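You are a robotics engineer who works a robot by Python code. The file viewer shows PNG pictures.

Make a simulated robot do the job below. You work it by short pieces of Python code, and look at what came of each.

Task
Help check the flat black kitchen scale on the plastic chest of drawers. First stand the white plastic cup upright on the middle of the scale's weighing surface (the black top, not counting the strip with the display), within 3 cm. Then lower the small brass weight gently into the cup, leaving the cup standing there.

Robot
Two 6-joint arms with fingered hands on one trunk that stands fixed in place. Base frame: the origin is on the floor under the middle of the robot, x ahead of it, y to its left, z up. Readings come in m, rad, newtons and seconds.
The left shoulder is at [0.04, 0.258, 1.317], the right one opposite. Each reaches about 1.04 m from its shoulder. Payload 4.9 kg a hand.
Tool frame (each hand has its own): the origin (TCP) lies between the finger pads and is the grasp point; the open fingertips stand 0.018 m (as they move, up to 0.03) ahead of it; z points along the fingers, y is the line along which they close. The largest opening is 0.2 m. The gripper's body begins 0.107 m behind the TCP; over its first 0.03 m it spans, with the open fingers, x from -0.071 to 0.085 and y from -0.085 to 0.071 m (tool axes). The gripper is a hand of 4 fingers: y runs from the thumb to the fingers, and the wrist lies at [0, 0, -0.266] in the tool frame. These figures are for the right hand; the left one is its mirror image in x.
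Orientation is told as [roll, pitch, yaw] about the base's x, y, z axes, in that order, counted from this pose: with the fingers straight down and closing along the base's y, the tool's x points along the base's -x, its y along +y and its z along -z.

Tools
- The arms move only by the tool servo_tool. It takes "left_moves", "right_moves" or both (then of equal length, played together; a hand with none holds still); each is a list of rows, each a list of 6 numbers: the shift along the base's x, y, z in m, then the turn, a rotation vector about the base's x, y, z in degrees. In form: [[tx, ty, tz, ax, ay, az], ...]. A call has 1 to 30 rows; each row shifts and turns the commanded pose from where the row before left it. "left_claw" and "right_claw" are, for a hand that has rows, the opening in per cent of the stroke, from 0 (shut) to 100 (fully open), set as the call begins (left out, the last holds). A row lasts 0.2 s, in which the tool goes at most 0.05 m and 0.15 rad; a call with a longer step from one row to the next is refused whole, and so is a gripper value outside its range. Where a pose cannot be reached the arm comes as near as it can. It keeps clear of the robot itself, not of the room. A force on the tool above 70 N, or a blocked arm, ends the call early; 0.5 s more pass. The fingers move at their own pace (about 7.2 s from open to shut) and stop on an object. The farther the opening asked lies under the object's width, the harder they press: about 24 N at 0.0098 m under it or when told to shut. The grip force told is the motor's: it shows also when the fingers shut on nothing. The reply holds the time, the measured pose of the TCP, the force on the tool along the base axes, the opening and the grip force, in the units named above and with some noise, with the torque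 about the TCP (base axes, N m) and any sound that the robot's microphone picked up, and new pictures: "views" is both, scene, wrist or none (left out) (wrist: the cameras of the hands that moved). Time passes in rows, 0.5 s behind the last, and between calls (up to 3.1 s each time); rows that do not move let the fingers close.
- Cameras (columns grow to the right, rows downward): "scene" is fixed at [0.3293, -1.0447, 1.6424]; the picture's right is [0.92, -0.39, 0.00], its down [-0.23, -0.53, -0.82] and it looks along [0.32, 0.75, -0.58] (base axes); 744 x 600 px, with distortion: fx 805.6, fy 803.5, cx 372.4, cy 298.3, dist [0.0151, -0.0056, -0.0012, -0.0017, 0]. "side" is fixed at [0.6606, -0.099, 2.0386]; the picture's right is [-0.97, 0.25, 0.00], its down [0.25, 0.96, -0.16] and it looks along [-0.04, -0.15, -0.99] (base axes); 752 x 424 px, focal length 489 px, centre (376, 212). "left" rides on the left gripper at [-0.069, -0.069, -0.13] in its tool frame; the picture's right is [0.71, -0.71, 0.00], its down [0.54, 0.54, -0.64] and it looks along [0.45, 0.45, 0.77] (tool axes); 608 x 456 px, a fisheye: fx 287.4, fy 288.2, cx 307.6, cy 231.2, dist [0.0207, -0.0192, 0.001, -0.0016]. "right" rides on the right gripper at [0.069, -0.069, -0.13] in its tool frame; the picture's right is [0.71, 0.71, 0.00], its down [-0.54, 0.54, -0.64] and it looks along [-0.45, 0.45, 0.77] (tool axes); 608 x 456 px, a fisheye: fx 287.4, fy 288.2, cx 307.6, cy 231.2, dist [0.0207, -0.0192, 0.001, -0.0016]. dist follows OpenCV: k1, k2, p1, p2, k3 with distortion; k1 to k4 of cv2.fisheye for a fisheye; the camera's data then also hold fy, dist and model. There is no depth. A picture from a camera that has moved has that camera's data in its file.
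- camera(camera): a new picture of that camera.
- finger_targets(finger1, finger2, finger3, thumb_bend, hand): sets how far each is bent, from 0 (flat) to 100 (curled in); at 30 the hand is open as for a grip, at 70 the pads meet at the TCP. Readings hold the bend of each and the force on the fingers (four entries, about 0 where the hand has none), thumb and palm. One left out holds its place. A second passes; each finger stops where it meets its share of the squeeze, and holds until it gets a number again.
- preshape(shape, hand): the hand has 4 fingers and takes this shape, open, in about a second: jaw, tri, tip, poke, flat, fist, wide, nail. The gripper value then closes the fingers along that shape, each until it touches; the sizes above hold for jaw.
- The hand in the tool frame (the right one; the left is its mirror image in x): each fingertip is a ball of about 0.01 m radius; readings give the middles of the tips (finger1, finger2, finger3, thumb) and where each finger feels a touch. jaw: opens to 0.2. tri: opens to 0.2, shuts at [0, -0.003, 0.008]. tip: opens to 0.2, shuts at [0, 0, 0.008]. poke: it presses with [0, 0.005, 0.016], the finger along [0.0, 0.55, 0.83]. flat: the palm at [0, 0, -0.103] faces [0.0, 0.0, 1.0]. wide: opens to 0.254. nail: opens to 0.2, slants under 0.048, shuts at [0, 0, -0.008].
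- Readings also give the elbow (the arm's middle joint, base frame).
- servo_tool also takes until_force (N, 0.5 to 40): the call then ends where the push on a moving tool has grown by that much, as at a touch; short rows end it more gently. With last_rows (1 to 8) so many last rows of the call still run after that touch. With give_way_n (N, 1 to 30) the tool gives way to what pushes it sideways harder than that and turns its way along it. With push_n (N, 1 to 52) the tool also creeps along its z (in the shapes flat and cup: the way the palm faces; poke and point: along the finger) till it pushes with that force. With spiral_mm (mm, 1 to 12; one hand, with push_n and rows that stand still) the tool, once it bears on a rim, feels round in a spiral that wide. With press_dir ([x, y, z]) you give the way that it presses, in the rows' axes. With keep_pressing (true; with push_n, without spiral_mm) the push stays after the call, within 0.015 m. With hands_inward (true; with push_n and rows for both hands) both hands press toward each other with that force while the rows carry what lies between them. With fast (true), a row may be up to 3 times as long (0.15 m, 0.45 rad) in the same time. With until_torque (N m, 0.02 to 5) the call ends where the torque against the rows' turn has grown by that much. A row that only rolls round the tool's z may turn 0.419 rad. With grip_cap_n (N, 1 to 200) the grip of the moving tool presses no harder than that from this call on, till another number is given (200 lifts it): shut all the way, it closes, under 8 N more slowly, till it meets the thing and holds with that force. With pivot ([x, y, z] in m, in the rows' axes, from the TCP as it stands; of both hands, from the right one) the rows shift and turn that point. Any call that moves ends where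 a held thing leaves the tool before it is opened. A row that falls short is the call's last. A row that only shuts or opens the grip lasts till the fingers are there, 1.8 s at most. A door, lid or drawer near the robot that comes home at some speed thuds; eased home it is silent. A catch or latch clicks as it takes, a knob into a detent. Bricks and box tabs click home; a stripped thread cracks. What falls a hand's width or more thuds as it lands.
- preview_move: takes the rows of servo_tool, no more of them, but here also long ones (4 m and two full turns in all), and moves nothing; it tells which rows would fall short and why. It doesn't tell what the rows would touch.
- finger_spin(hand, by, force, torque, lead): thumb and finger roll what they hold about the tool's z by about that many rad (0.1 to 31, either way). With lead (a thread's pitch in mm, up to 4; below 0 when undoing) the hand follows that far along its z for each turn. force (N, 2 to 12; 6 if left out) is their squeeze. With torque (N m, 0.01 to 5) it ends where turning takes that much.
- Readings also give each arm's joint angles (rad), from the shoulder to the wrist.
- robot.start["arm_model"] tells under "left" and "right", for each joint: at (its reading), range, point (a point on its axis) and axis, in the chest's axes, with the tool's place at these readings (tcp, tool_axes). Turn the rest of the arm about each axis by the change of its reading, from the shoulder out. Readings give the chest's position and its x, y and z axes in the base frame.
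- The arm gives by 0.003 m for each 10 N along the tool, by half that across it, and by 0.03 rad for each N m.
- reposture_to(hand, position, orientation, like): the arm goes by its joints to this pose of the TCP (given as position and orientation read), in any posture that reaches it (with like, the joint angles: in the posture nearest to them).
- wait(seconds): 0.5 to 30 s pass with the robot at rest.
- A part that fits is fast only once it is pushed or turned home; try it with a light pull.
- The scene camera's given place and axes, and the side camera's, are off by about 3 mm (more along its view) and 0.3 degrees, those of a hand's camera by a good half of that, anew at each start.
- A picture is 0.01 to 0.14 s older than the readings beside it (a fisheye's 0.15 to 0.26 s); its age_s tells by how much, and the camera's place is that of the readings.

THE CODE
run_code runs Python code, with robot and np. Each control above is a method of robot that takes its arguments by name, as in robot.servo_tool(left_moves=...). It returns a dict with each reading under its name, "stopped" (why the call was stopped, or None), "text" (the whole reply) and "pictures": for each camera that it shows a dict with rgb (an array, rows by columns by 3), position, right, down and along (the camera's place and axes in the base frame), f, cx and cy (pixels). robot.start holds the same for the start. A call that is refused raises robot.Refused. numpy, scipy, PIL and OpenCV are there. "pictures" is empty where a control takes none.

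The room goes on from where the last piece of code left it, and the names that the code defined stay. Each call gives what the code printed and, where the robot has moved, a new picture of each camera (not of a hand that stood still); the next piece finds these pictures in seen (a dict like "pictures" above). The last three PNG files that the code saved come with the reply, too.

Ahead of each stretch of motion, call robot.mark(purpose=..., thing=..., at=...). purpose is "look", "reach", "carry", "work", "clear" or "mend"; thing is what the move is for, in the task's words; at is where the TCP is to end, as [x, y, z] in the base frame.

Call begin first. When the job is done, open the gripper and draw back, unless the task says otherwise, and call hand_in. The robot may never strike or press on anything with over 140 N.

Request:
begin()

```text
The code runs in /workdir/runs/start0.
clock: 0.0
left_position: [0.3485, 0.1809, 0.7469]
left_orientation: [-0.368, -0.954, 0.192]
left_ft_force: [0.7, -0.4, 0.1]
left_torque: [0.02, 0.01, -0.01]
left_gripper_width: 0.1999
left_gripper_force: 0.2
left_shape: jaw
left_bend: [30.0, 30.0, 30.0, 30.0]
left_finger forces: [0.1, 0.1, 0.0, 0.1, 0.0, 0.1]
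left_fingertips: [[-0.1098, 0.0001, 0.0082], [-0.0003, 0.1103, 0.008], [0.1094, -0.0004, 0.0074], [-0.0005, -0.1097, 0.0085]]
left_joint angles: [-0.895, -0.12, 0.0, 2.11, 0.88, -0.408, 0.925]
left_elbow: [-0.2286, 0.2138, 1.0583]
right_position: [0.3512, -0.401, 1.2674]
right_orientation: [0.0, 0.0, -0.482]
right_ft_force: [0.4, 0.0, -0.1]
right_torque: [-0.03, 0.01, 0.02]
right_gripper_width: 0.1999
right_gripper_force: 0.1
right_shape: jaw
right_bend: [30.0, 30.0, 30.0, 30.0]
right_finger forces: [0.0, 0.0, 0.0, 0.0, 0.0, 0.0]
right_fingertips: [[0.1092, -0.0002, 0.0084], [0.0002, 0.1089, 0.0081], [-0.1089, 0.0002, 0.0082], [-0.0002, -0.1093, 0.0079]]
right_joint angles: [0.401, 2.077, 0.0, 2.21, -1.588, 1.979, 1.953]
right_elbow: [0.0004, -0.5853, 1.4926]
chest position: [0.0008, -0.0001, 1.3175]
chest axes: [[1.0, 0.0, 0.0], [0.0, 1.0, 0.0], [0.0, 0.0, 1.0]]
at 0 s; pictures: scene, right, left, side
```

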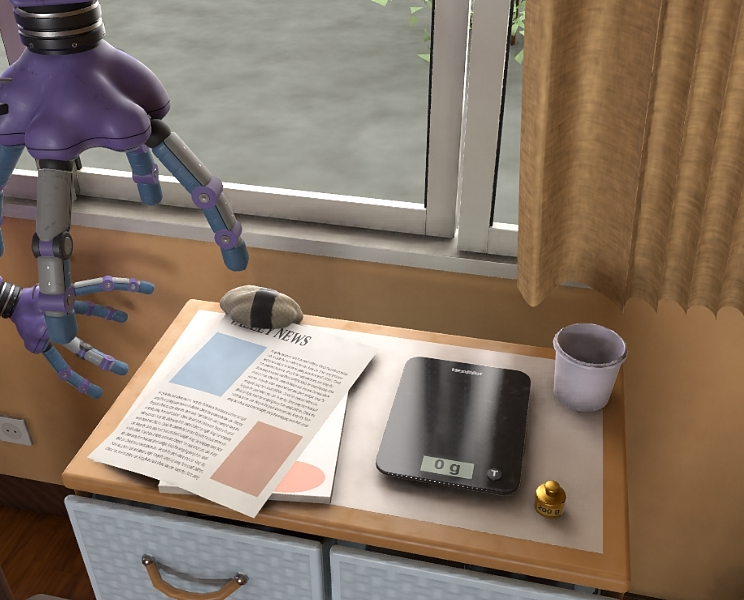

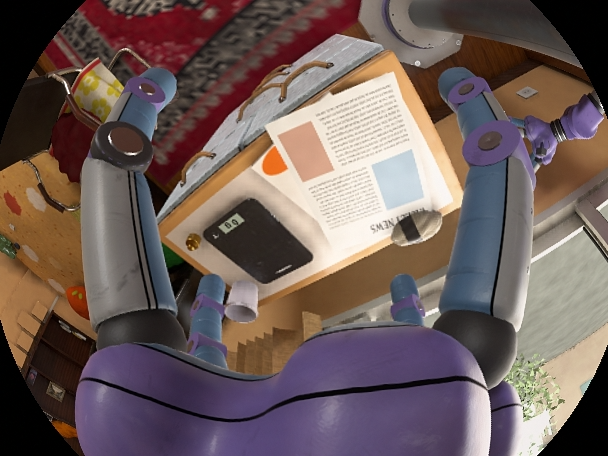

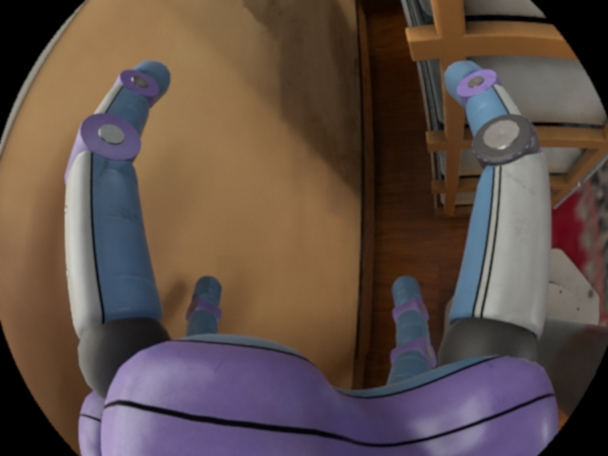

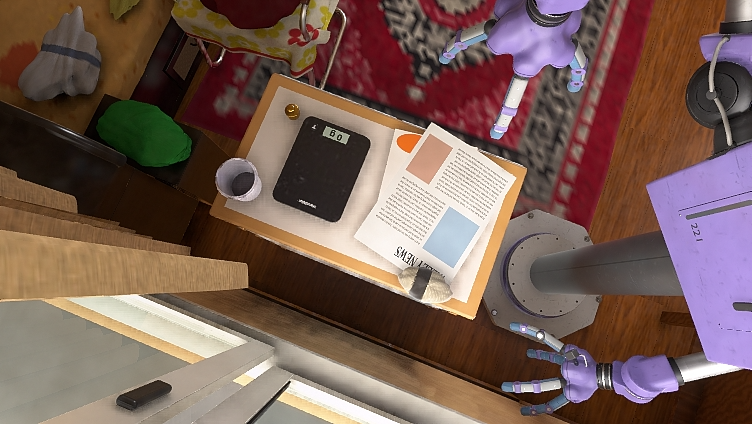

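```python
import cv2
from PIL import Image
S=robot.start
print(S.keys())
P=S['pictures']
for k,v in P.items():
    print(k,{a:(b if a!='rgb' else b.shape) for a,b in v.items()})
print(S['arm_model'])
def crop(pic,box,s,name):
    im=Image.fromarray(pic['rgb'].astype(np.uint8)).crop(box)
    im=im.resize((int(im.width*s),int(im.height*s)),Image.BICUBIC); im.save(name)
crop(P['scene'],(350,300,660,560),4,'a.png')
crop(P['side'],(200,70,400,240),6,'b.png')
crop(P['right'],(160,170,330,340),6,'c.png')
```

```text
dict_keys(['stopped', 'text', 'clock', 'left_position', 'left_orientation', 'left_ft_force', 'left_torque', 'left_gripper_width', 'left_gripper_force', 'left_shape', 'left_bend', 'left_finger forces', 'left_fingertips', 'left_joint angles', 'left_elbow', 'right_position', 'right_orientation', 'right_ft_force', 'right_torque', 'right_gripper_width', 'right_gripper_force', 'right_shape', 'right_bend', 'right_finger forces', 'right_fingertips', 'right_joint angles', 'right_elbow', 'chest position', 'chest axes', 'pictures', 'arm_model'])
scene {'position': array([ 0.3293, -1.0447,  1.6424]), 'right': array([ 0.9206, -0.3905,  0.    ]), 'down': array([-0.2262, -0.5333, -0.8151]), 'along': array([ 0.3183,  0.7504, -0.5793]), 'f': 805.6, 'cx': 372.4, 'cy': 298.3, 'fy': 803.5, 'dist': array([ 0.0151, -0.0056, -0.0012, -0.0017,  0.    ]), 'model': 'radial', 'age_s': 0.096, 'rgb': (600, 744, 3)}
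right {'position': array([ 0.2586, -0.428 ,  1.3976]), 'right': array([-2.984e-01,  9.544e-01, -6.000e-04]), 'down': array([0.7307, 0.2289, 0.6432]), 'along': array([ 0.6141,  0.1914, -0.7656]), 'f': 287.4, 'cx': 307.6, 'cy': 231.2, 'fy': 288.2, 'dist': array([ 0.0207, -0.0192,  0.001 , -0.0016]), 'model': 'fisheye', 'age_s': 0.226, 'rgb': (456, 608, 3)}
left {'position': array([0.2753, 0.1463, 0.8878]), 'right': array([-0.4816, -0.7647, -0.4283]), 'down': array([-0.7712,  0.6019, -0.2075]), 'along': array([ 0.4164,  0.2303, -0.8795]), 'f': 287.4, 'cx': 307.6, 'cy': 231.2, 'fy': 288.2, 'dist': array([ 0.0207, -0.0192,  0.001 , -0.0016]), 'model': 'fisheye', 'age_s': 0.187, 'rgb': (456, 608, 3)}
side {'position': array([ 0.6606, -0.099 ,  2.0386]), 'right': array([-0.9685,  0.2489,  0.    ]), 'down': array([ 0.2458,  0.9564, -0.1578]), 'along': array([-0.0393, -0.1528, -0.9875]), 'f': 489.4, 'cx': 376.0, 'cy': 212.0, 'age_s': 0.108, 'rgb': (424, 752, 3)}
{'left': {'at': [-0.89448, -0.1199, 0.0, 2.11063, 0.8793, -0.40858, 0.92485], 'range': [[-1.15192, 2.96706], [-0.40143, 2.56563], [0.0, 0.0], [0.03491, 2.51327], [-2.86234, 2.86234], [-2.86234, 2.86234], [-3.00197, 3.00197]], 'point': [[0.04, 0.1817, 0.0], [0.04, 0.2581, 0.0], [-0.0467, 0.2447, -0.0696], [-0.2284, 0.2134, -0.2574], [-0.1206, 0.2179, -0.3325], [0.1323, 0.2346, -0.4271], [0.1771, 0.2231, -0.4568]], 'axis': [[0.0, -1.0, 0.0], [0.6259, 0.0, -0.7799], [0.0, 0.0, 0.0], [0.0933, -0.9928, 0.0749], [-0.9349, -0.0615, 0.3496], [-0.1876, -0.5105, 0.8392], [-0.8152, 0.2082, 0.5404]], 'slides': [False, False, False, False, False, False, False], 'tcp': [0.3489, 0.1792, -0.5707], 'tool_axes': [[-0.5685, -0.1101, -0.8153], [0.1102, 0.9719, -0.2081], [0.8152, -0.2082, -0.5404]]}, 'right': {'at': [0.40125, 2.07729, 0.0, 2.20941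, -1.58738, 1.97851, 1.95337], 'range': [[-1.15192, 2.96706], [-0.40143, 2.56563], [0.0, 0.0], [0.03491, 2.51327], [-2.86234, 2.86234], [-2.86234, 2.86234], [-3.00197, 3.00197]], 'point': [[0.04, -0.1817, 0.0], [0.04, -0.2581, 0.0], [0.0188, -0.356, 0.05], [-0.0005, -0.5844, 0.1794], [0.1209, -0.5411, 0.2048], [0.3514, -0.4, 0.2176], [0.3514, -0.4, 0.1626]], 'axis': [[0.0, -1.0, 0.0], [-0.9206, 0.0, -0.3905], [0.0, 0.0, 0.0], [-0.3415, 0.4851, 0.805], [0.8521, 0.5213, 0.0473], [0.0877, 0.8616, -0.4999], [0.0, 0.0003, -1.0]], 'slides': [False, False, False, False, False, False, False], 'tcp': [0.3515, -0.4, -0.0481], 'tool_axes': [[-0.8851, 0.4654, 0.0001], [0.4654, 0.8851, 0.0002], [0.0, 0.0003, -1.0]]}}
at 0 s; pictures: a.png, b.png, c.png
```

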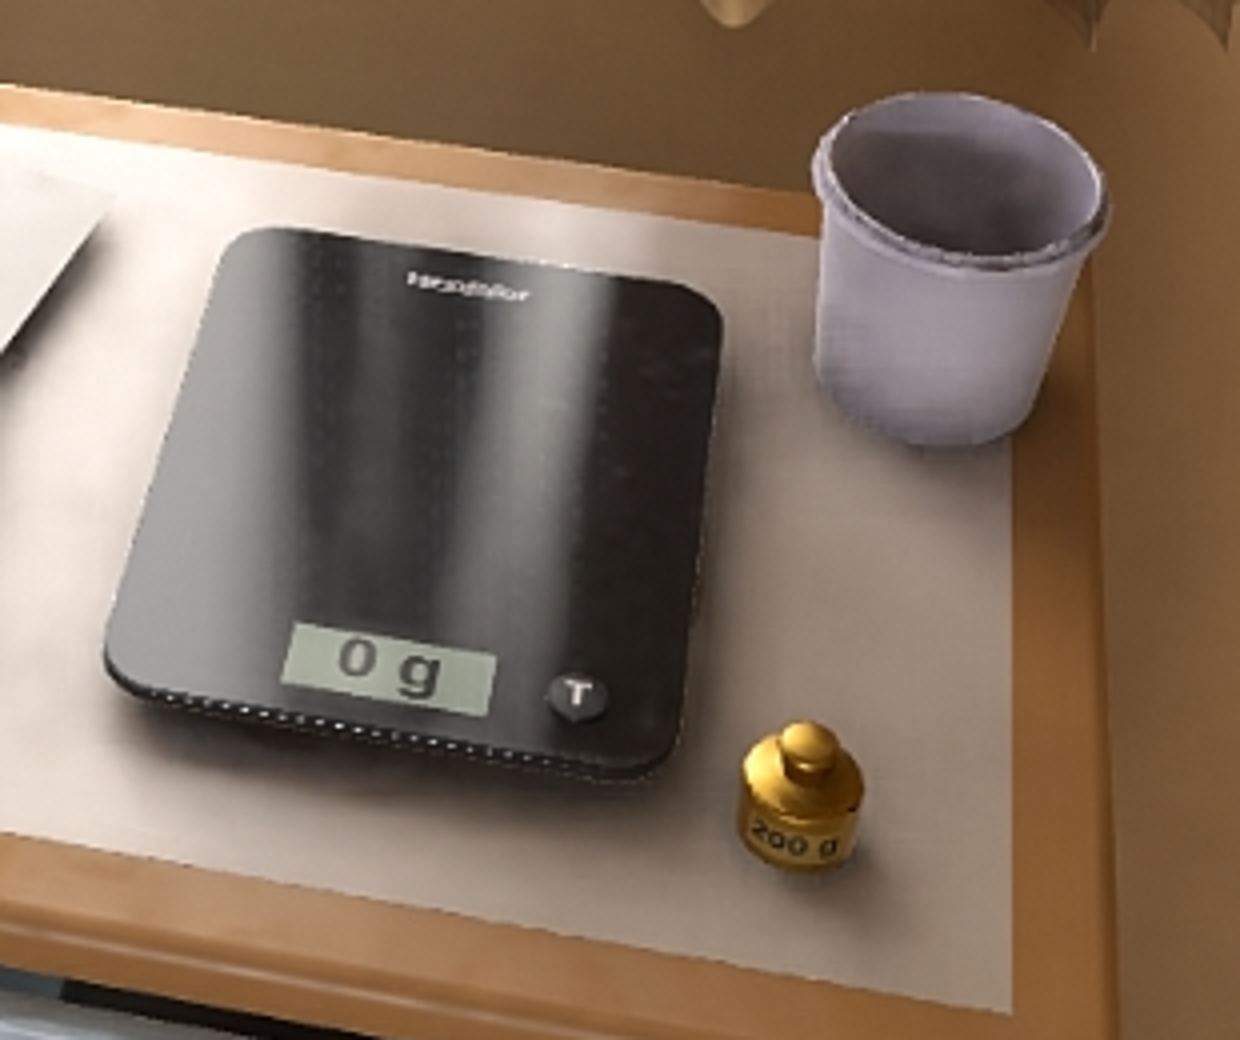

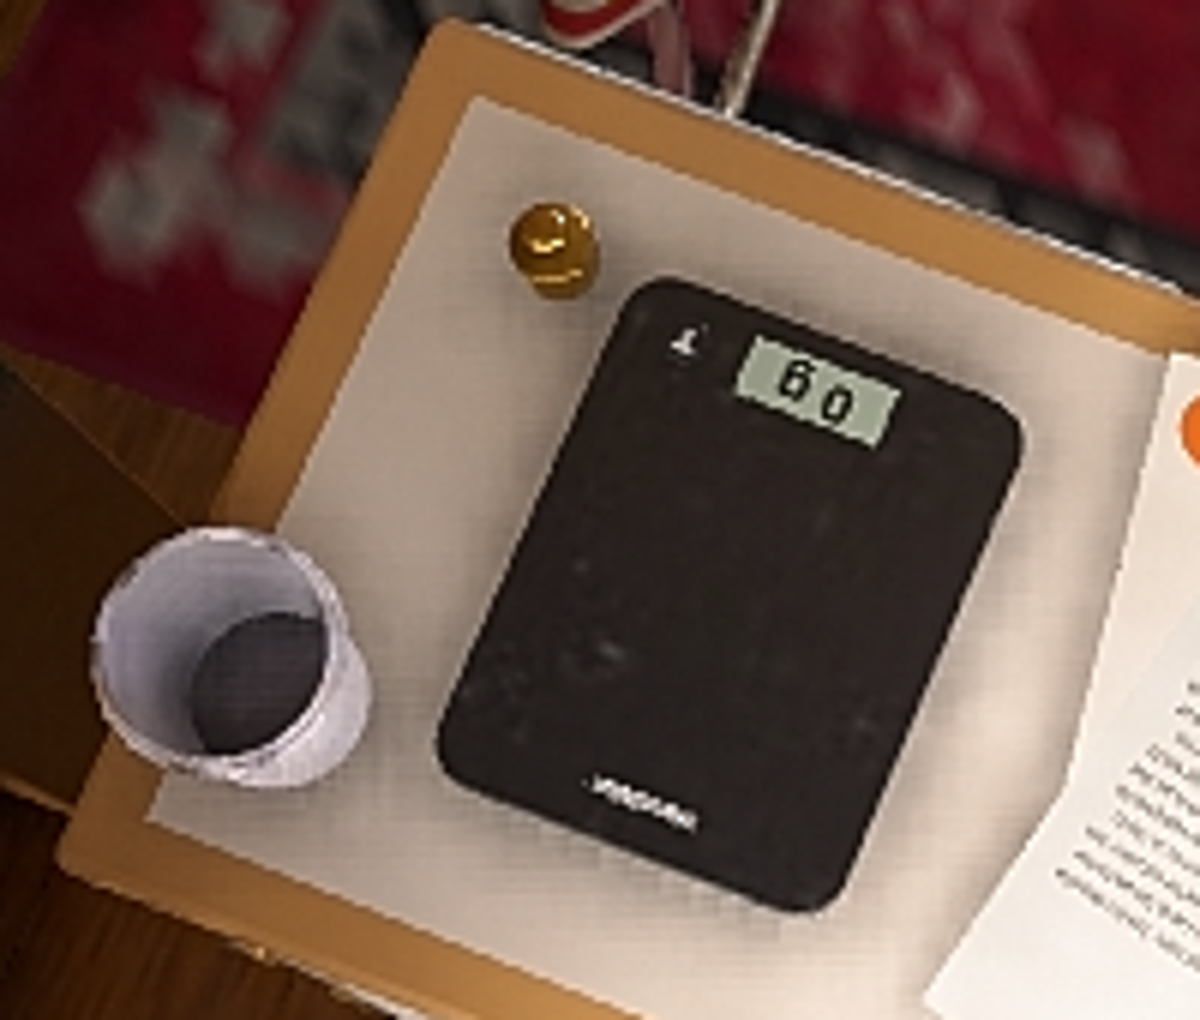

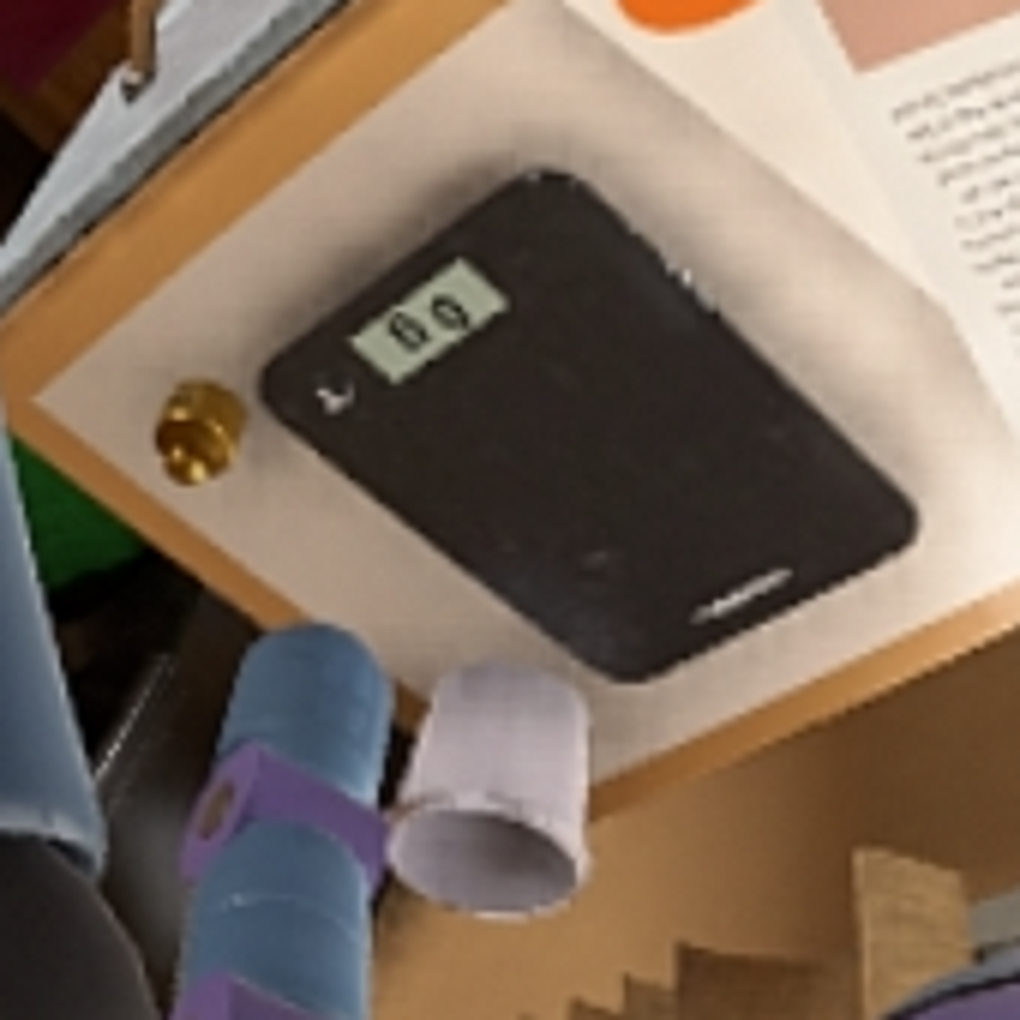

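```python
from scipy.spatial.transform import Rotation as Rot
from scipy.optimize import least_squares
np.set_printoptions(precision=4,suppress=True,linewidth=150)
def KD(p):
    K=np.array([[p['f'],0,p['cx']],[0,p.get('fy',p['f']),p['cy']],[0,0,1.]])
    return K,np.array(p.get('dist',np.zeros(5)),float)
def Rc(p): return np.array([p['right'],p['down'],p['along']],float)
def ray(p,uv):
    K,D=KD(p); a=np.array([[uv]],float)
    n=(cv2.fisheye.undistortPoints(a,K,D) if p.get('model')=='fisheye' else cv2.undistortPoints(a,K,D))[0,0]
    d=Rc(p).T@np.array([n[0],n[1],1]); return np.array(p['position'],float),d/np.linalg.norm(d)
def proj(p,X):
    X=np.atleast_2d(np.array(X,float)); c=(X-p['position'])@Rc(p).T; K,D=KD(p)
    if p.get('model')=='fisheye':
        r=np.hypot(c[:,0],c[:,1]); th=np.arctan2(r,c[:,2]); td=th*(1+D[0]*th**2+D[1]*th**4+D[2]*th**6+D[3]*th**8)
        return np.c_[K[0,0]*td*c[:,0]/r+K[0,2],K[1,1]*td*c[:,1]/r+K[1,2]]
    return cv2.projectPoints(c,np.zeros(3),np.zeros(3),K,D)[0][:,0]
def tri(*obs):
    A=np.zeros((3,3));b=np.zeros(3)
    for p,uv in obs:
        o,d=ray(p,uv);M=np.eye(3)-np.outer(d,d);A+=M;b+=M@o
    X=np.linalg.solve(A,b)
    return X,[np.round(proj(p,X)[0]-uv,1) for p,uv in obs]
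def onz(p,uv,z):
    o,d=ray(p,uv);return o+d*(z-o[2])/d[2]
sc,sd,rh=P['scene'],P['side'],P['right']
A_=lambda u,v:(sc,(350+u/4,300+v/4))
B_=lambda u,v:(sd,(200+u/6,70+v/6))
C_=lambda u,v:(rh,(160+u/6,170+v/6))
pts={'mat corner':[A_(1012,1015),B_(476,95),C_(32,402)],
'disp TL':[A_(296,622),B_(879,448),C_(510,303)],
'disp TR':[A_(497,656),B_(735,393),C_(395,383)],
'disp BR':[A_(489,716),B_(757,336),C_(349,340)],
'disp BL':[A_(281,681),B_(901,391),C_(464,258)],
'T':[A_(578,692),B_(684,342),C_(336,398)],
'logo':[A_(468,287),B_(643,802),C_(742,596)],
'knob':[A_(810,742),B_(545,230),C_(187,465)],
'cup rim':[A_(961,178),B_(215,655),C_(487,855)],
}
for k,o in pts.items(): print(k,tri(*o),tri(*o[:2])[0])
```

```text
mat corner (array([ 0.77  , -0.6342,  0.9114]), [array([-3.9,  0.1]), array([-1.6, -0.1]), array([-0.5, -0.2])]) [ 0.7696 -0.6349  0.9119]
disp TL (array([ 0.6469, -0.4445,  0.9288]), [array([-3.2,  0.8]), array([-1.5, -0.2]), array([0. , 0.4])]) [ 0.6471 -0.4444  0.9294]
disp TR (array([ 0.696 , -0.4803,  0.9291]), [array([-2.9,  0.6]), array([-1.4, -0.3]), array([0. , 0.2])]) [ 0.6961 -0.4801  0.9294]
disp BR (array([ 0.6821, -0.5001,  0.9288]), [array([-3.3,  1.1]), array([-1.2, -0. ]), array([-0.3,  0.6])]) [ 0.6823 -0.5003  0.9302]
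disp BL (array([ 0.6326, -0.4641,  0.9288]), [array([-3.2,  0.8]), array([-1.2,  0. ]), array([-0.3,  0.5])]) [ 0.6329 -0.4643  0.93  ]
T (array([ 0.7101, -0.5031,  0.9305]), [array([-3. ,  0.7]), array([-1. ,  0.4]), array([-0.8,  0.4])]) [ 0.7101 -0.5041  0.9323]
logo (array([ 0.7677, -0.33  ,  0.9292]), [array([-2.6,  1. ]), array([-1.2, -0.1]), array([-0.1,  0.5])]) [ 0.7679 -0.33    0.9305]
knob (array([ 0.7519, -0.5563,  0.9442]), [array([-3.8,  1.8]), array([-1.1,  0.3]), array([-0.6,  0.9])]) [ 0.752  -0.5569  0.9471]
cup rim (array([ 0.9003, -0.4082,  0.9908]), [array([-2.7,  2.2]), array([-0.9,  0.2]), array([-0.4,  1. ])]) [ 0.9001 -0.4087  0.9941]
at 0 s; pictures: none, as the robot has not moved
```

```python
R0=np.diag([-1.,1,-1])
def Rof(o): return Rot.from_euler('xyz',o).as_matrix()@R0
Rr=Rof(S['right_orientation']); print(Rr.T)
tipsR=np.array(S['right_position'])+np.array(S['right_fingertips'])@Rr.T
Rl=Rof(S['left_orientation']); tipsL=np.array(S['left_position'])+np.array(S['left_fingertips'])@Rl.T
def show(pic,box,s,name,pts=(),curves=()):
    im=Image.fromarray(pic['rgb'].astype(np.uint8)).crop(box)
    a=np.array(im.resize((int(im.width*s),int(im.height*s)),Image.BICUBIC))
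    for X in pts:
        u=(proj(pic,X)[0]-box[:2])*s; cv2.drawMarker(a,(int(u[0]),int(u[1])),(255,0,0),cv2.MARKER_CROSS,12,1)
    for c in curves:
        u=(proj(pic,c)-box[:2])*s; cv2.polylines(a,[u.round().astype(np.int32)],False,(0,255,0),1,cv2.LINE_AA)
    if name: Image.fromarray(a).save(name)
    return a
show(sc,(0,60,280,420),3.5,'a.png',list(tipsR)+list(tipsL))
show(sd,(420,0,610,150),6,'b.png',list(tipsR))
show(sc,(520,470,580,530),16,'c.png')
```

```text
[[-0.8861  0.4636  0.    ]
 [ 0.4636  0.8861  0.    ]
 [ 0.      0.     -1.    ]]
at 0 s; pictures: a.png, b.png, c.png
```

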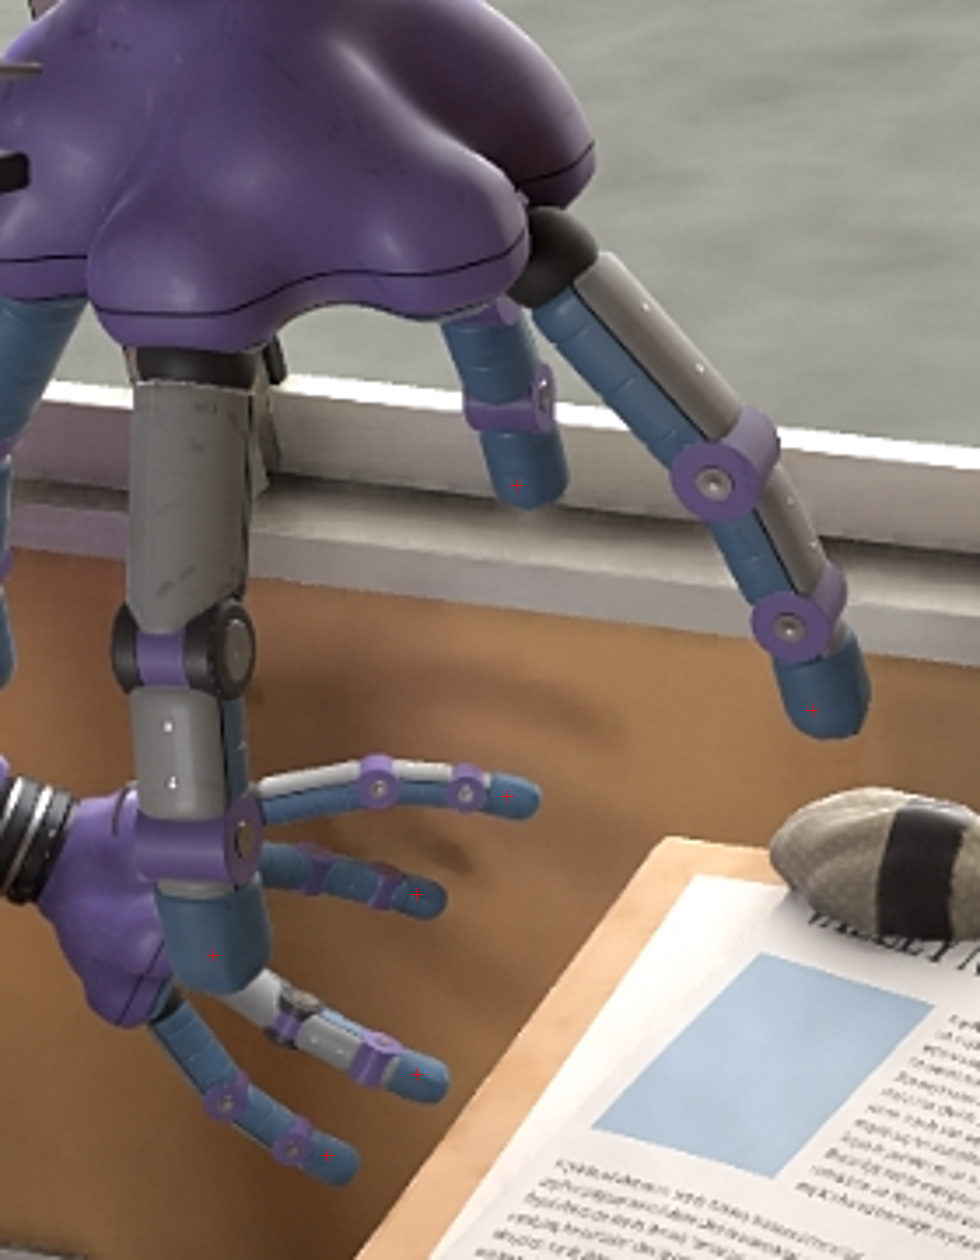

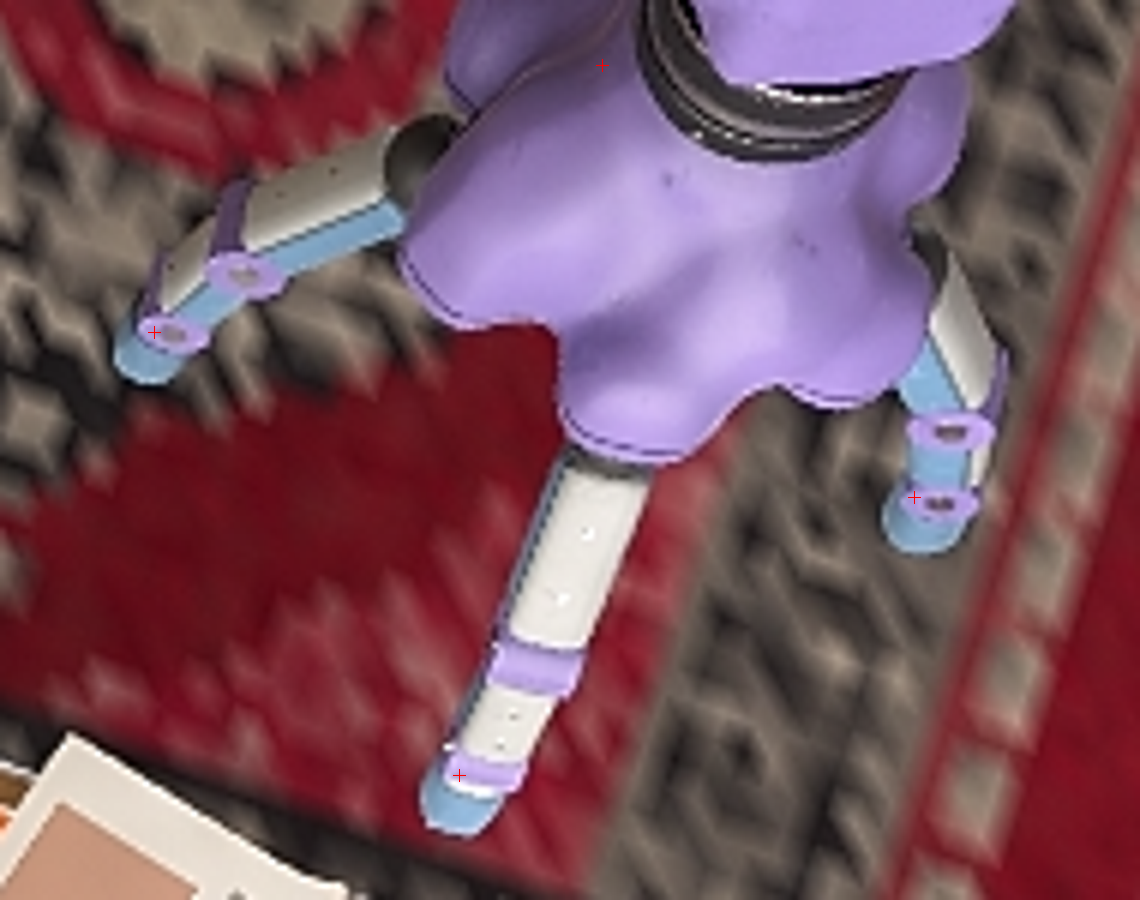

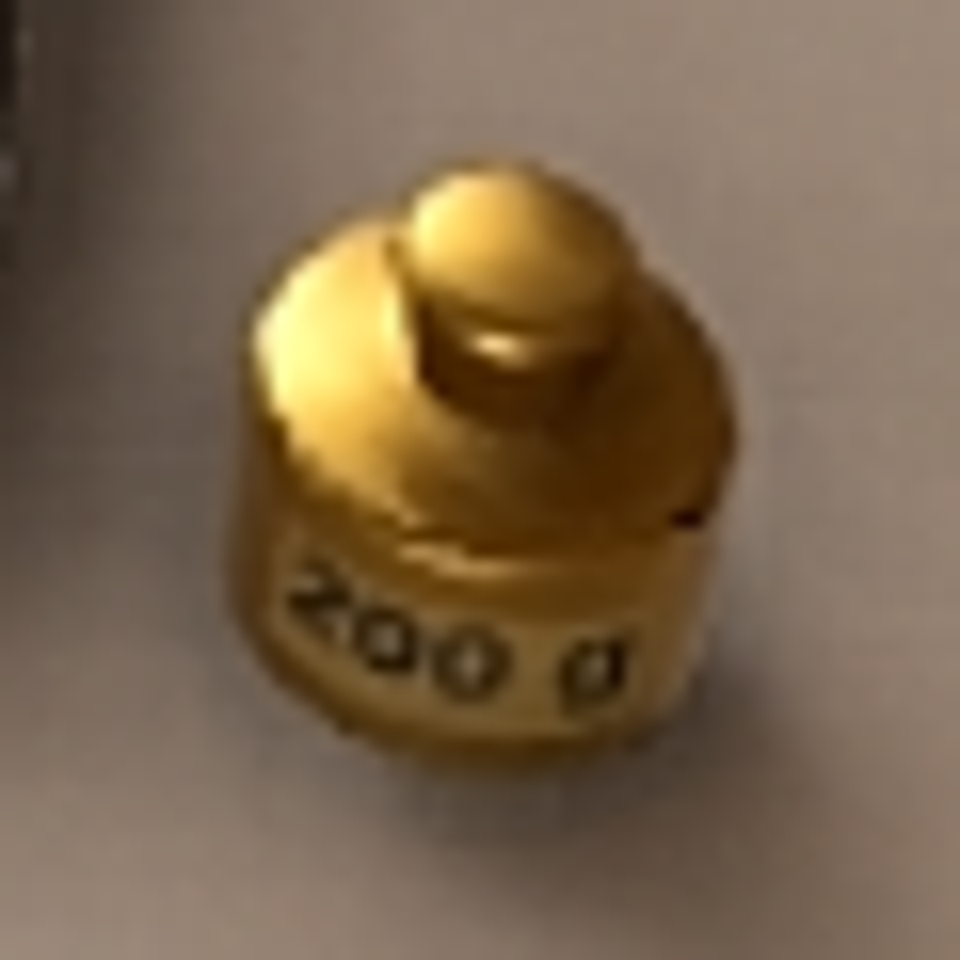

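```python
print(proj(sc,tipsR),proj(sc,tipsL),proj(sd,tipsR),proj(sd,tipsL),proj(rh,tipsR))
show(sd,(485,305,625,424),7,'a.png',list(tipsL))
show(rh,(100,40,520,340),3,'b.png',list(tipsR))
show(sc,(535,310,645,425),9,'c.png')
```

```text
[[-10.7224 252.3587]
 [147.6415 198.7113]
 [232.0443 262.9943]
 [ 61.0364 333.0704]] [[144.8601 287.6914]
 [118.9243 315.6302]
 [ 93.5558 390.2796]
 [119.3544 367.1405]] [[572.436   82.9048]
 [496.5551 129.2372]
 [445.6708  55.3504]
 [520.454   10.8619]] [[506.1836 384.8001]
 [524.1904 408.8236]
 [530.2599 351.4901]
 [513.6322 324.9925]] [[457.5423  82.31  ]
 [402.6765 286.5323]
 [208.9173 286.4434]
 [150.8481  84.2666]]
at 0 s; pictures: a.png, b.png, c.png
```

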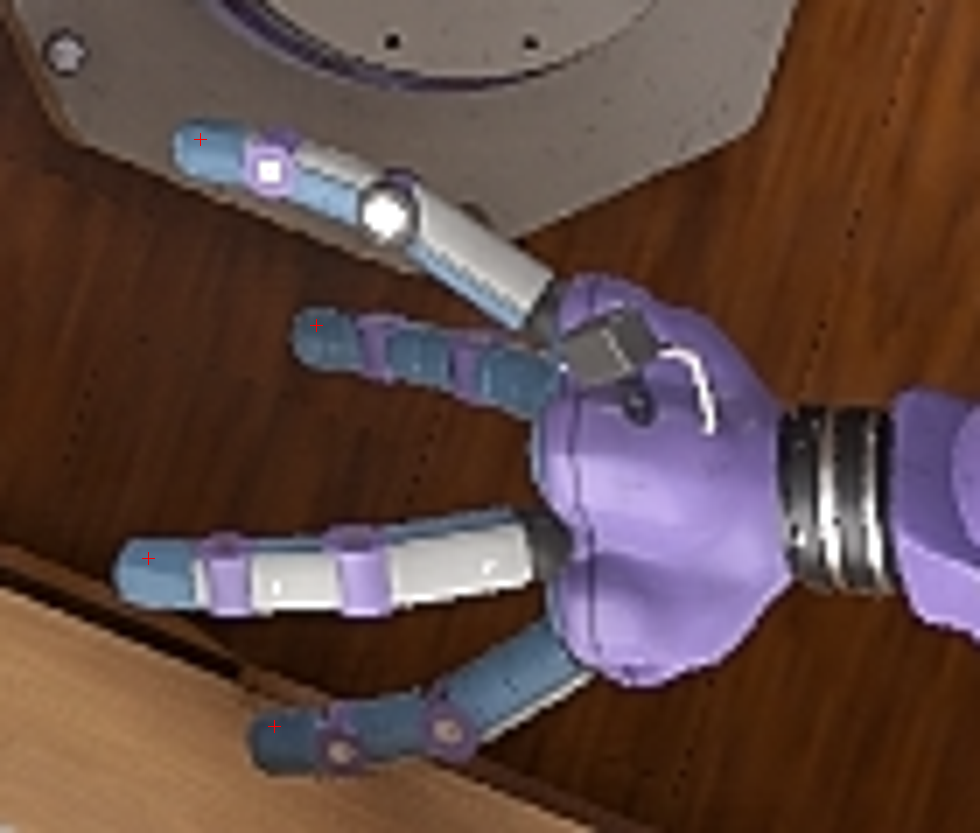

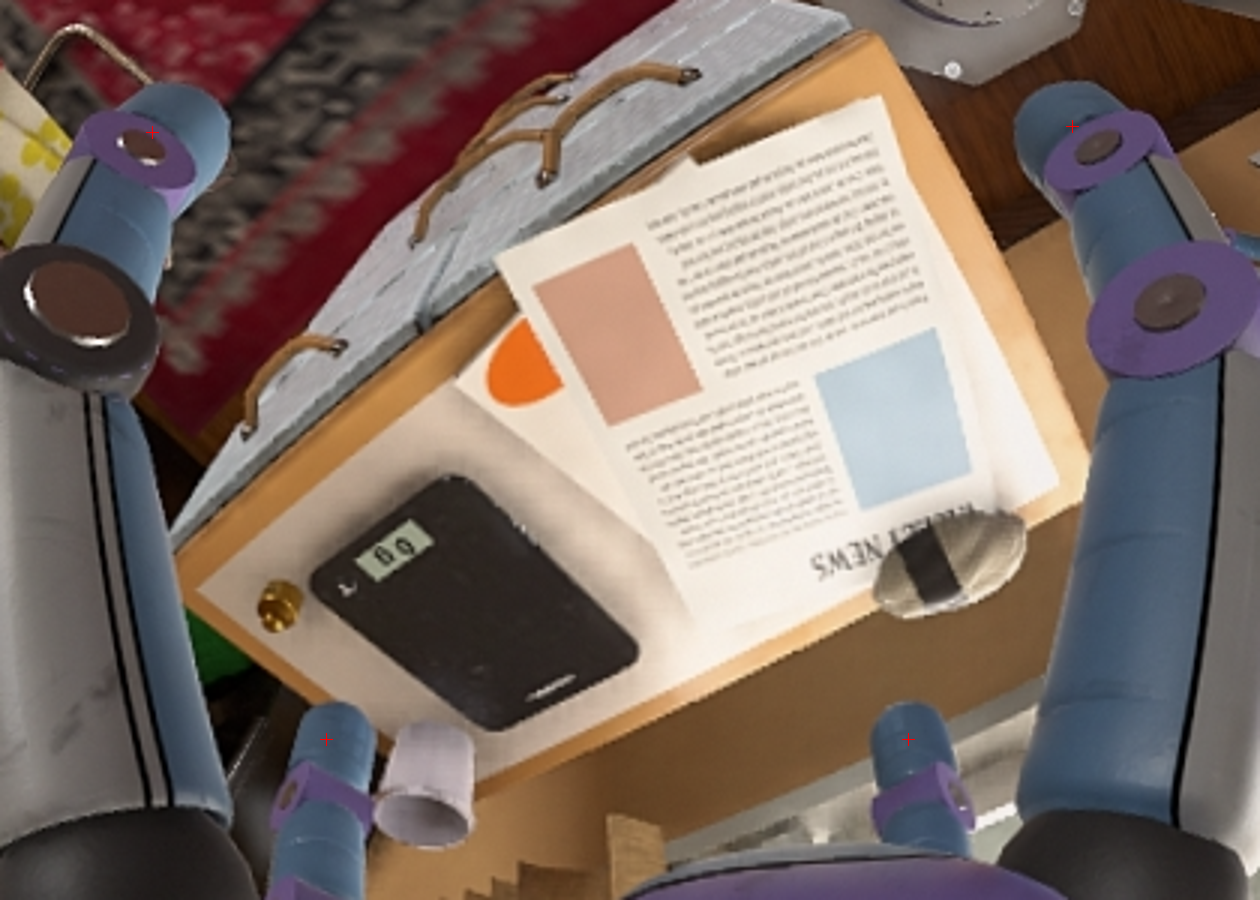

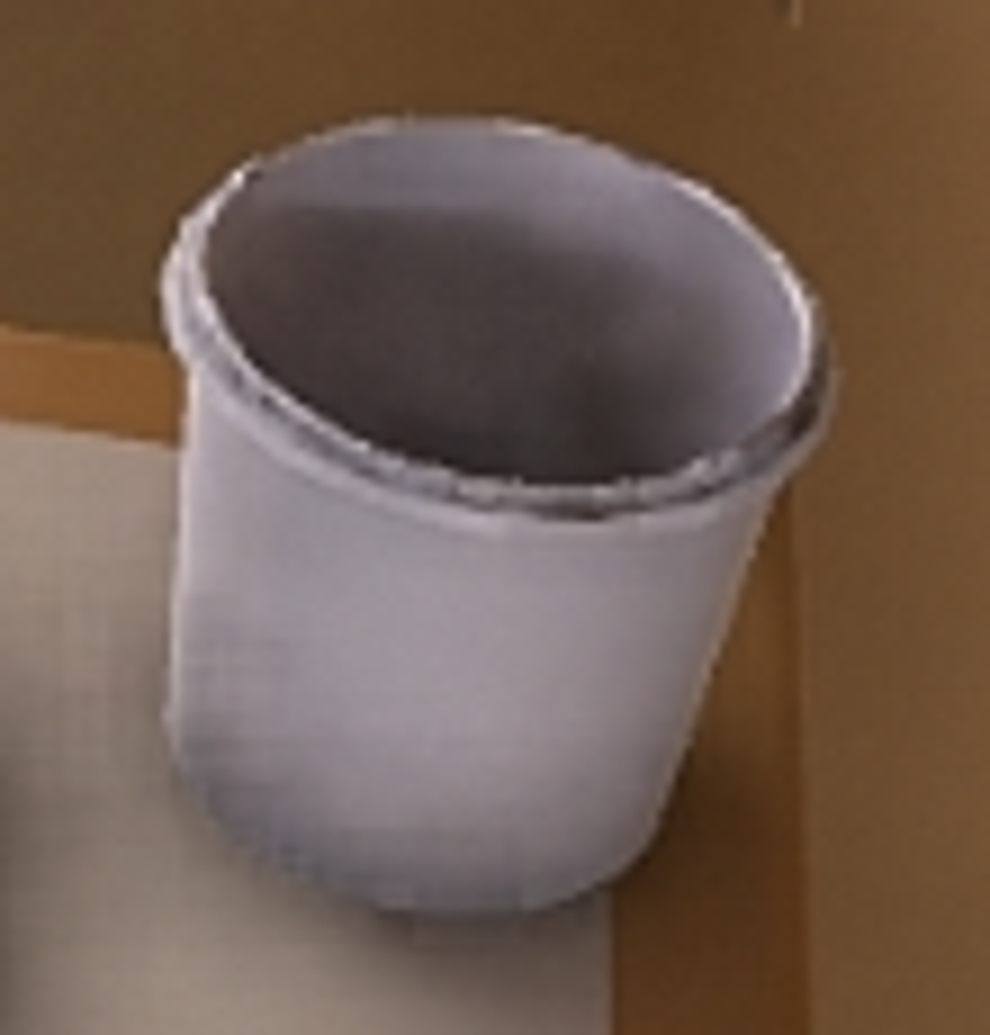

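```python
def adj(p,x):
    q=dict(p); R=Rc(p); U,_,V=np.linalg.svd(R); R=U@V
    q['position']=np.array(p['position'])+R.T@x[:3]
    R2=Rot.from_rotvec(x[3:]).as_matrix()@R
    q['right'],q['down'],q['along']=R2; return q
s1=lambda u,v:(u/3.5,60+v/3.5); s2=lambda u,v:(420+u/6,v/6); s3=lambda u,v:(485+u/7,305+v/7); s4=lambda u,v:(100+u/3,40+v/3)
known=[(0,tipsR[2],s1(823,698)),(0,tipsR[1],s1(526,472)),(0,tipsR[3],s1(217,946)),
(0,tipsL[0],s1(518,797)),(0,tipsL[1],s1(426,899)),(0,tipsL[3],s1(426,1079)),(0,tipsL[2],s1(335,1162)),
(1,tipsR[2],s2(150,348)),(1,tipsR[1],s2(458,797)),(1,tipsR[0],s2(921,516)),
(1,tipsL[3],s3(203,150)),(1,tipsL[2],s3(320,338)),(1,tipsL[0],s3(146,573)),(1,tipsL[1],s3(277,742)),
(2,tipsR[2],s4(335,738)),(2,tipsR[1],s4(909,738)),(2,tipsR[0],s4(1070,133)),(2,tipsR[3],s4(172,135))]
ties=[[(i,o[i][1]) for i in range(3)] for k,o in pts.items() if k not in('knob','cup rim')]
ties+=[[(0,(254,517)),(1,(432,122.5)),(2,s4(495,259))],[(0,(88,458)),(1,(516,177)),(2,s4(862,100))],
[(0,(218,332)),(1,(453,268)),(2,s4(972,472))],[(0,(267,347)),(1,(423,247.5)),(2,s4(862,509))],[(0,(170,382)),(1,(479,227)),(2,s4(935,328))],[(0,(221,397)),(1,(450,207)),(2,s4(815,375))]]
base=[sc,sd,rh]
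def res(x):
    c=[adj(base[i],x[6*i:6*i+6]) for i in range(3)]; r=[]
    for i,X,uv in known: r+=list((proj(c[i],X)[0]-uv)/[2,0.8,4][i])
    for t in ties:
        ob=[(c[i],np.array(uv)) for i,uv in t]; X=tri(*ob)[0]
        for p,uv in ob: r+=list((proj(p,X)[0]-uv)/0.5)
    for i in range(3):
        k=[1,1,.6][i]; r+=list(x[6*i:6*i+3]/(k*np.array([.003,.003,.005])))+list(x[6*i+3:6*i+6]/(k*.005))
    return np.array(r)
so=least_squares(res,np.zeros(18),x_scale=.003,loss='soft_l1'); CX=so.x.reshape(3,6); print(CX,np.round(so.fun,1))
cal={'scene':CX[0],'side':CX[1],'right':CX[2]}
sc,sd,rh=[adj(P[k],cal[k]) for k in('scene','side','right')]
for k,o in pts.items(): print(k,tri(*[(c,oo[1]) for c,oo in zip((sc,sd,rh),o)]))
```

```text
[[-0.0005  0.0036  0.0047 -0.0022  0.004   0.0001]
 [ 0.0013 -0.005   0.0006  0.0007  0.002   0.0019]
 [-0.0008  0.0009 -0.0054  0.0002  0.001  -0.0024]] [-0.   0.5  0.1  0.7  0.5 -0.  -0.  -0.2  0.1 -0.7  0.3 -0.7  0.4 -0.9  1.6 -0.1  0.9 -1.  -0.3 -0.4  0.   0.7 -0.1  0.1  0.7  0.1 -0.2 -0.2  0.2
 -0.4 -0.3 -0.5 -0.7  0.2 -0.1  0.6  0.2 -0.7 -0.1 -0.1  0.  -0.4 -0.6  0.3 -0.4 -0.2  0.3  0.1  0.5 -0.1 -0.  -0.4  0.6 -0.1 -0.2  0.9  0.3  0.1
 -0.1  0.6 -0.6  0.5  0.1  0.3 -0.4  0.4  0.6  0.   0.8  0.9 -0.9  0.2  0.8 -0.2  0.3 -0.1  0.2 -0.1 -0.2 -0.5 -0.3  0.1 -0.1 -0.5  3.5  0.4 -2.5
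 -2.   5.8 -2.4 -0.4 -0.   0.1  0.2 -0.4  0.2 -1.3  0.7 -0.3  0.1 -0.2  0.6 -0.1 -0.1  0.3  0.2 -0.5  0.1 -1.  -0.4 -0.7  0.  -0.  -0.3 -0.2  1.2
  0.9 -0.4  0.8  0.   0.4 -1.7  0.1  0.1  0.4  0.4 -0.4  0.5 -1.8  0.1  0.3 -0.8]
mat corner (array([ 0.7666, -0.6353,  0.9157]), [array([ 0.1, -0.4]), array([-0.1, -0.1]), array([ 0. , -0.2])])
disp TL (array([ 0.6443, -0.4467,  0.9323]), [array([-0.3,  0.1]), array([-0.2, -0.1]), array([0.1, 0. ])])
disp TR (array([ 0.6932, -0.4822,  0.9328]), [array([ 0.3, -0.1]), array([-0. , -0.2]), array([ 0.3, -0.1])])
disp BR (array([ 0.6793, -0.5021,  0.9325]), [array([-0.1,  0.5]), array([0.1, 0.1]), array([-0. ,  0.3])])
disp BL (array([ 0.6301, -0.4662,  0.9323]), [array([-0.3,  0.3]), array([0. , 0.2]), array([-0.2,  0.2])])
T (array([ 0.7072, -0.505 ,  0.9343]), [array([0.3, 0. ]), array([0.4, 0.5]), array([-0.5,  0.1])])
logo (array([ 0.7644, -0.3323,  0.9331]), [array([ 0.4, -0.1]), array([ 0.1, -0.1]), array([ 0.1, -0.1])])
knob (array([ 0.7487, -0.5579,  0.9481]), [array([-0.1,  1.1]), array([0.4, 0.3]), array([-0.2,  0.7])])
cup rim (array([ 0.8961, -0.4101,  0.9947]), [array([0.9, 0.7]), array([0.7, 0.2]), array([0.1, 0.5])])
at 0 s; pictures: none, as the robot has not moved
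```

```python
def circ(c,r,n=60):
    a=np.linspace(0,2*np.pi,n); return np.array(c)+r*np.c_[np.cos(a),np.sin(a),0*a]
def fitc(pp):
    pp=np.array(pp)[:,:2]; f=least_squares(lambda x:np.linalg.norm(pp-x[:2],axis=1)-x[2],[*pp.mean(0),.03]); return f.x,np.abs(f.fun).max()
ZT=0.9155
c9=lambda u,v:(535+u/9,310+v/9)
inner=[(197,260),(240,180),(420,125),(540,130),(690,190),(770,260),(808,340),(780,415),(710,465),(600,492),(500,488),(400,460),(300,415),(230,345)]
for z in(.992,.995,.998): print('inner rim',z,fitc([onz(sc,c9(*p),z) for p in inner]))
b6=lambda u,v:(200+u/6,70+v/6)
outer=[(92,650),(110,590),(160,540),(220,526),(280,545),(325,595),(130,745),(200,780),(100,700)]
for z in(.992,.995,.998): print('outer rim side',z,fitc([onz(sd,b6(*p),z) for p in outer]))
bot=[(175,760),(220,830),(300,882),(400,910),(500,912),(590,890),(650,840)]
print('bottom',fitc([onz(sc,c9(*p),ZT) for p in bot]))
ZS=0.9325
edges=[[(610,310),(440,720)],[(470,790),(770,905)],[(845,880),(1022,460)],[(990,395),(690,280)]]
E=[[onz(sd,b6(*p),ZS)[:2] for p in e] for e in edges]
def inter(a,b):
    t=np.linalg.solve(np.c_[a[1]-a[0],b[0]-b[1]],b[0]-a[0]); return a[0]+t[0]*(a[1]-a[0])
cor=np.array([inter(E[i],E[(i+1)%4]) for i in range(4)]); print(cor,cor.mean(0),np.linalg.norm(cor-np.roll(cor,1,0),axis=1))
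CUP=np.array([0.8955,-0.410]); W=np.array([0.7487,-0.558])
cv=[circ([*CUP,.996],.040),circ([*CUP,.993],.0435),circ([*CUP,ZT],.035),circ([*W,ZT],.0165),circ([*W,ZT+.023],.0165),circ([*W,ZT+.035],.0078),np.c_[np.r_[cor,cor[:1]],[ZS]*5]]
a=show(sc,(535,310,645,425),8,None,curves=cv); b=show(sc,(525,472,575,529.5),16,None,curves=cv)
Image.fromarray(np.hstack([a[:900],b[:900]])).save('a.png')
show(sd,(200,70,400,240),6,'b.png',curves=cv)
print('curtain',tri((sc,(530,306)),(sd,(248,272))))
for uv in[(248,263),(190,247),(150,232),(100,215),(75,195),(0,230),(0,170)]: print(uv,[onz(sd,uv,z) for z in(1.0,1.3)])
show(sd,(0,120,300,424),4,'c.png',curves=cv)
```

```text
inner rim 0.992 (array([ 0.9   , -0.4041,  0.0422]), np.float64(0.0006868517292804716))
inner rim 0.995 (array([ 0.8974, -0.4071,  0.042 ]), np.float64(0.0006836556124118903))
inner rim 0.998 (array([ 0.8947, -0.4101,  0.0418]), np.float64(0.0006804594953800161))
outer rim side 0.992 (array([ 0.8978, -0.4131,  0.046 ]), np.float64(0.0018931801730907097))
outer rim side 0.995 (array([ 0.8971, -0.4122,  0.0459]), np.float64(0.0018877546001183632))
outer rim side 0.998 (array([ 0.8965, -0.4113,  0.0457]), np.float64(0.0018823290278741217))
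bottom (array([ 0.8932, -0.4119,  0.036 ]), np.float64(0.0005069038106721158))
[[ 0.8452 -0.3655]
 [ 0.7084 -0.2685]
 [ 0.5794 -0.4437]
 [ 0.72   -0.5458]] [ 0.7132 -0.4059] [0.2195 0.1678 0.2176 0.1738]
curtain (array([ 0.9344, -0.2158,  0.9161]), [array([-1.2,  0.2]), array([-0.8, -0.2])])
(248, 263) [array([ 0.9083, -0.2252,  1.    ]), array([ 0.8361, -0.19  ,  1.3   ])]
(190, 247) [array([ 1.0209, -0.2888,  1.    ]), array([ 0.9161, -0.2353,  1.3   ])]
(150, 232) [array([ 1.0977, -0.3415,  1.    ]), array([ 0.9707, -0.2728,  1.3   ])]
(100, 215) [array([ 1.1954, -0.4043,  1.    ]), array([ 1.0402, -0.3175,  1.3   ])]
(75, 195) [array([ 1.2408, -0.4611,  1.    ]), array([ 1.0726, -0.3578,  1.3   ])]
(0, 230) [array([ 1.4081, -0.4251,  1.    ]), array([ 1.1915, -0.3322,  1.3   ])]
(0, 170) [array([ 1.3911, -0.5567,  1.    ]), array([ 1.1794, -0.4258,  1.3   ])]
at 0 s; pictures: a.png, b.png, c.png
```

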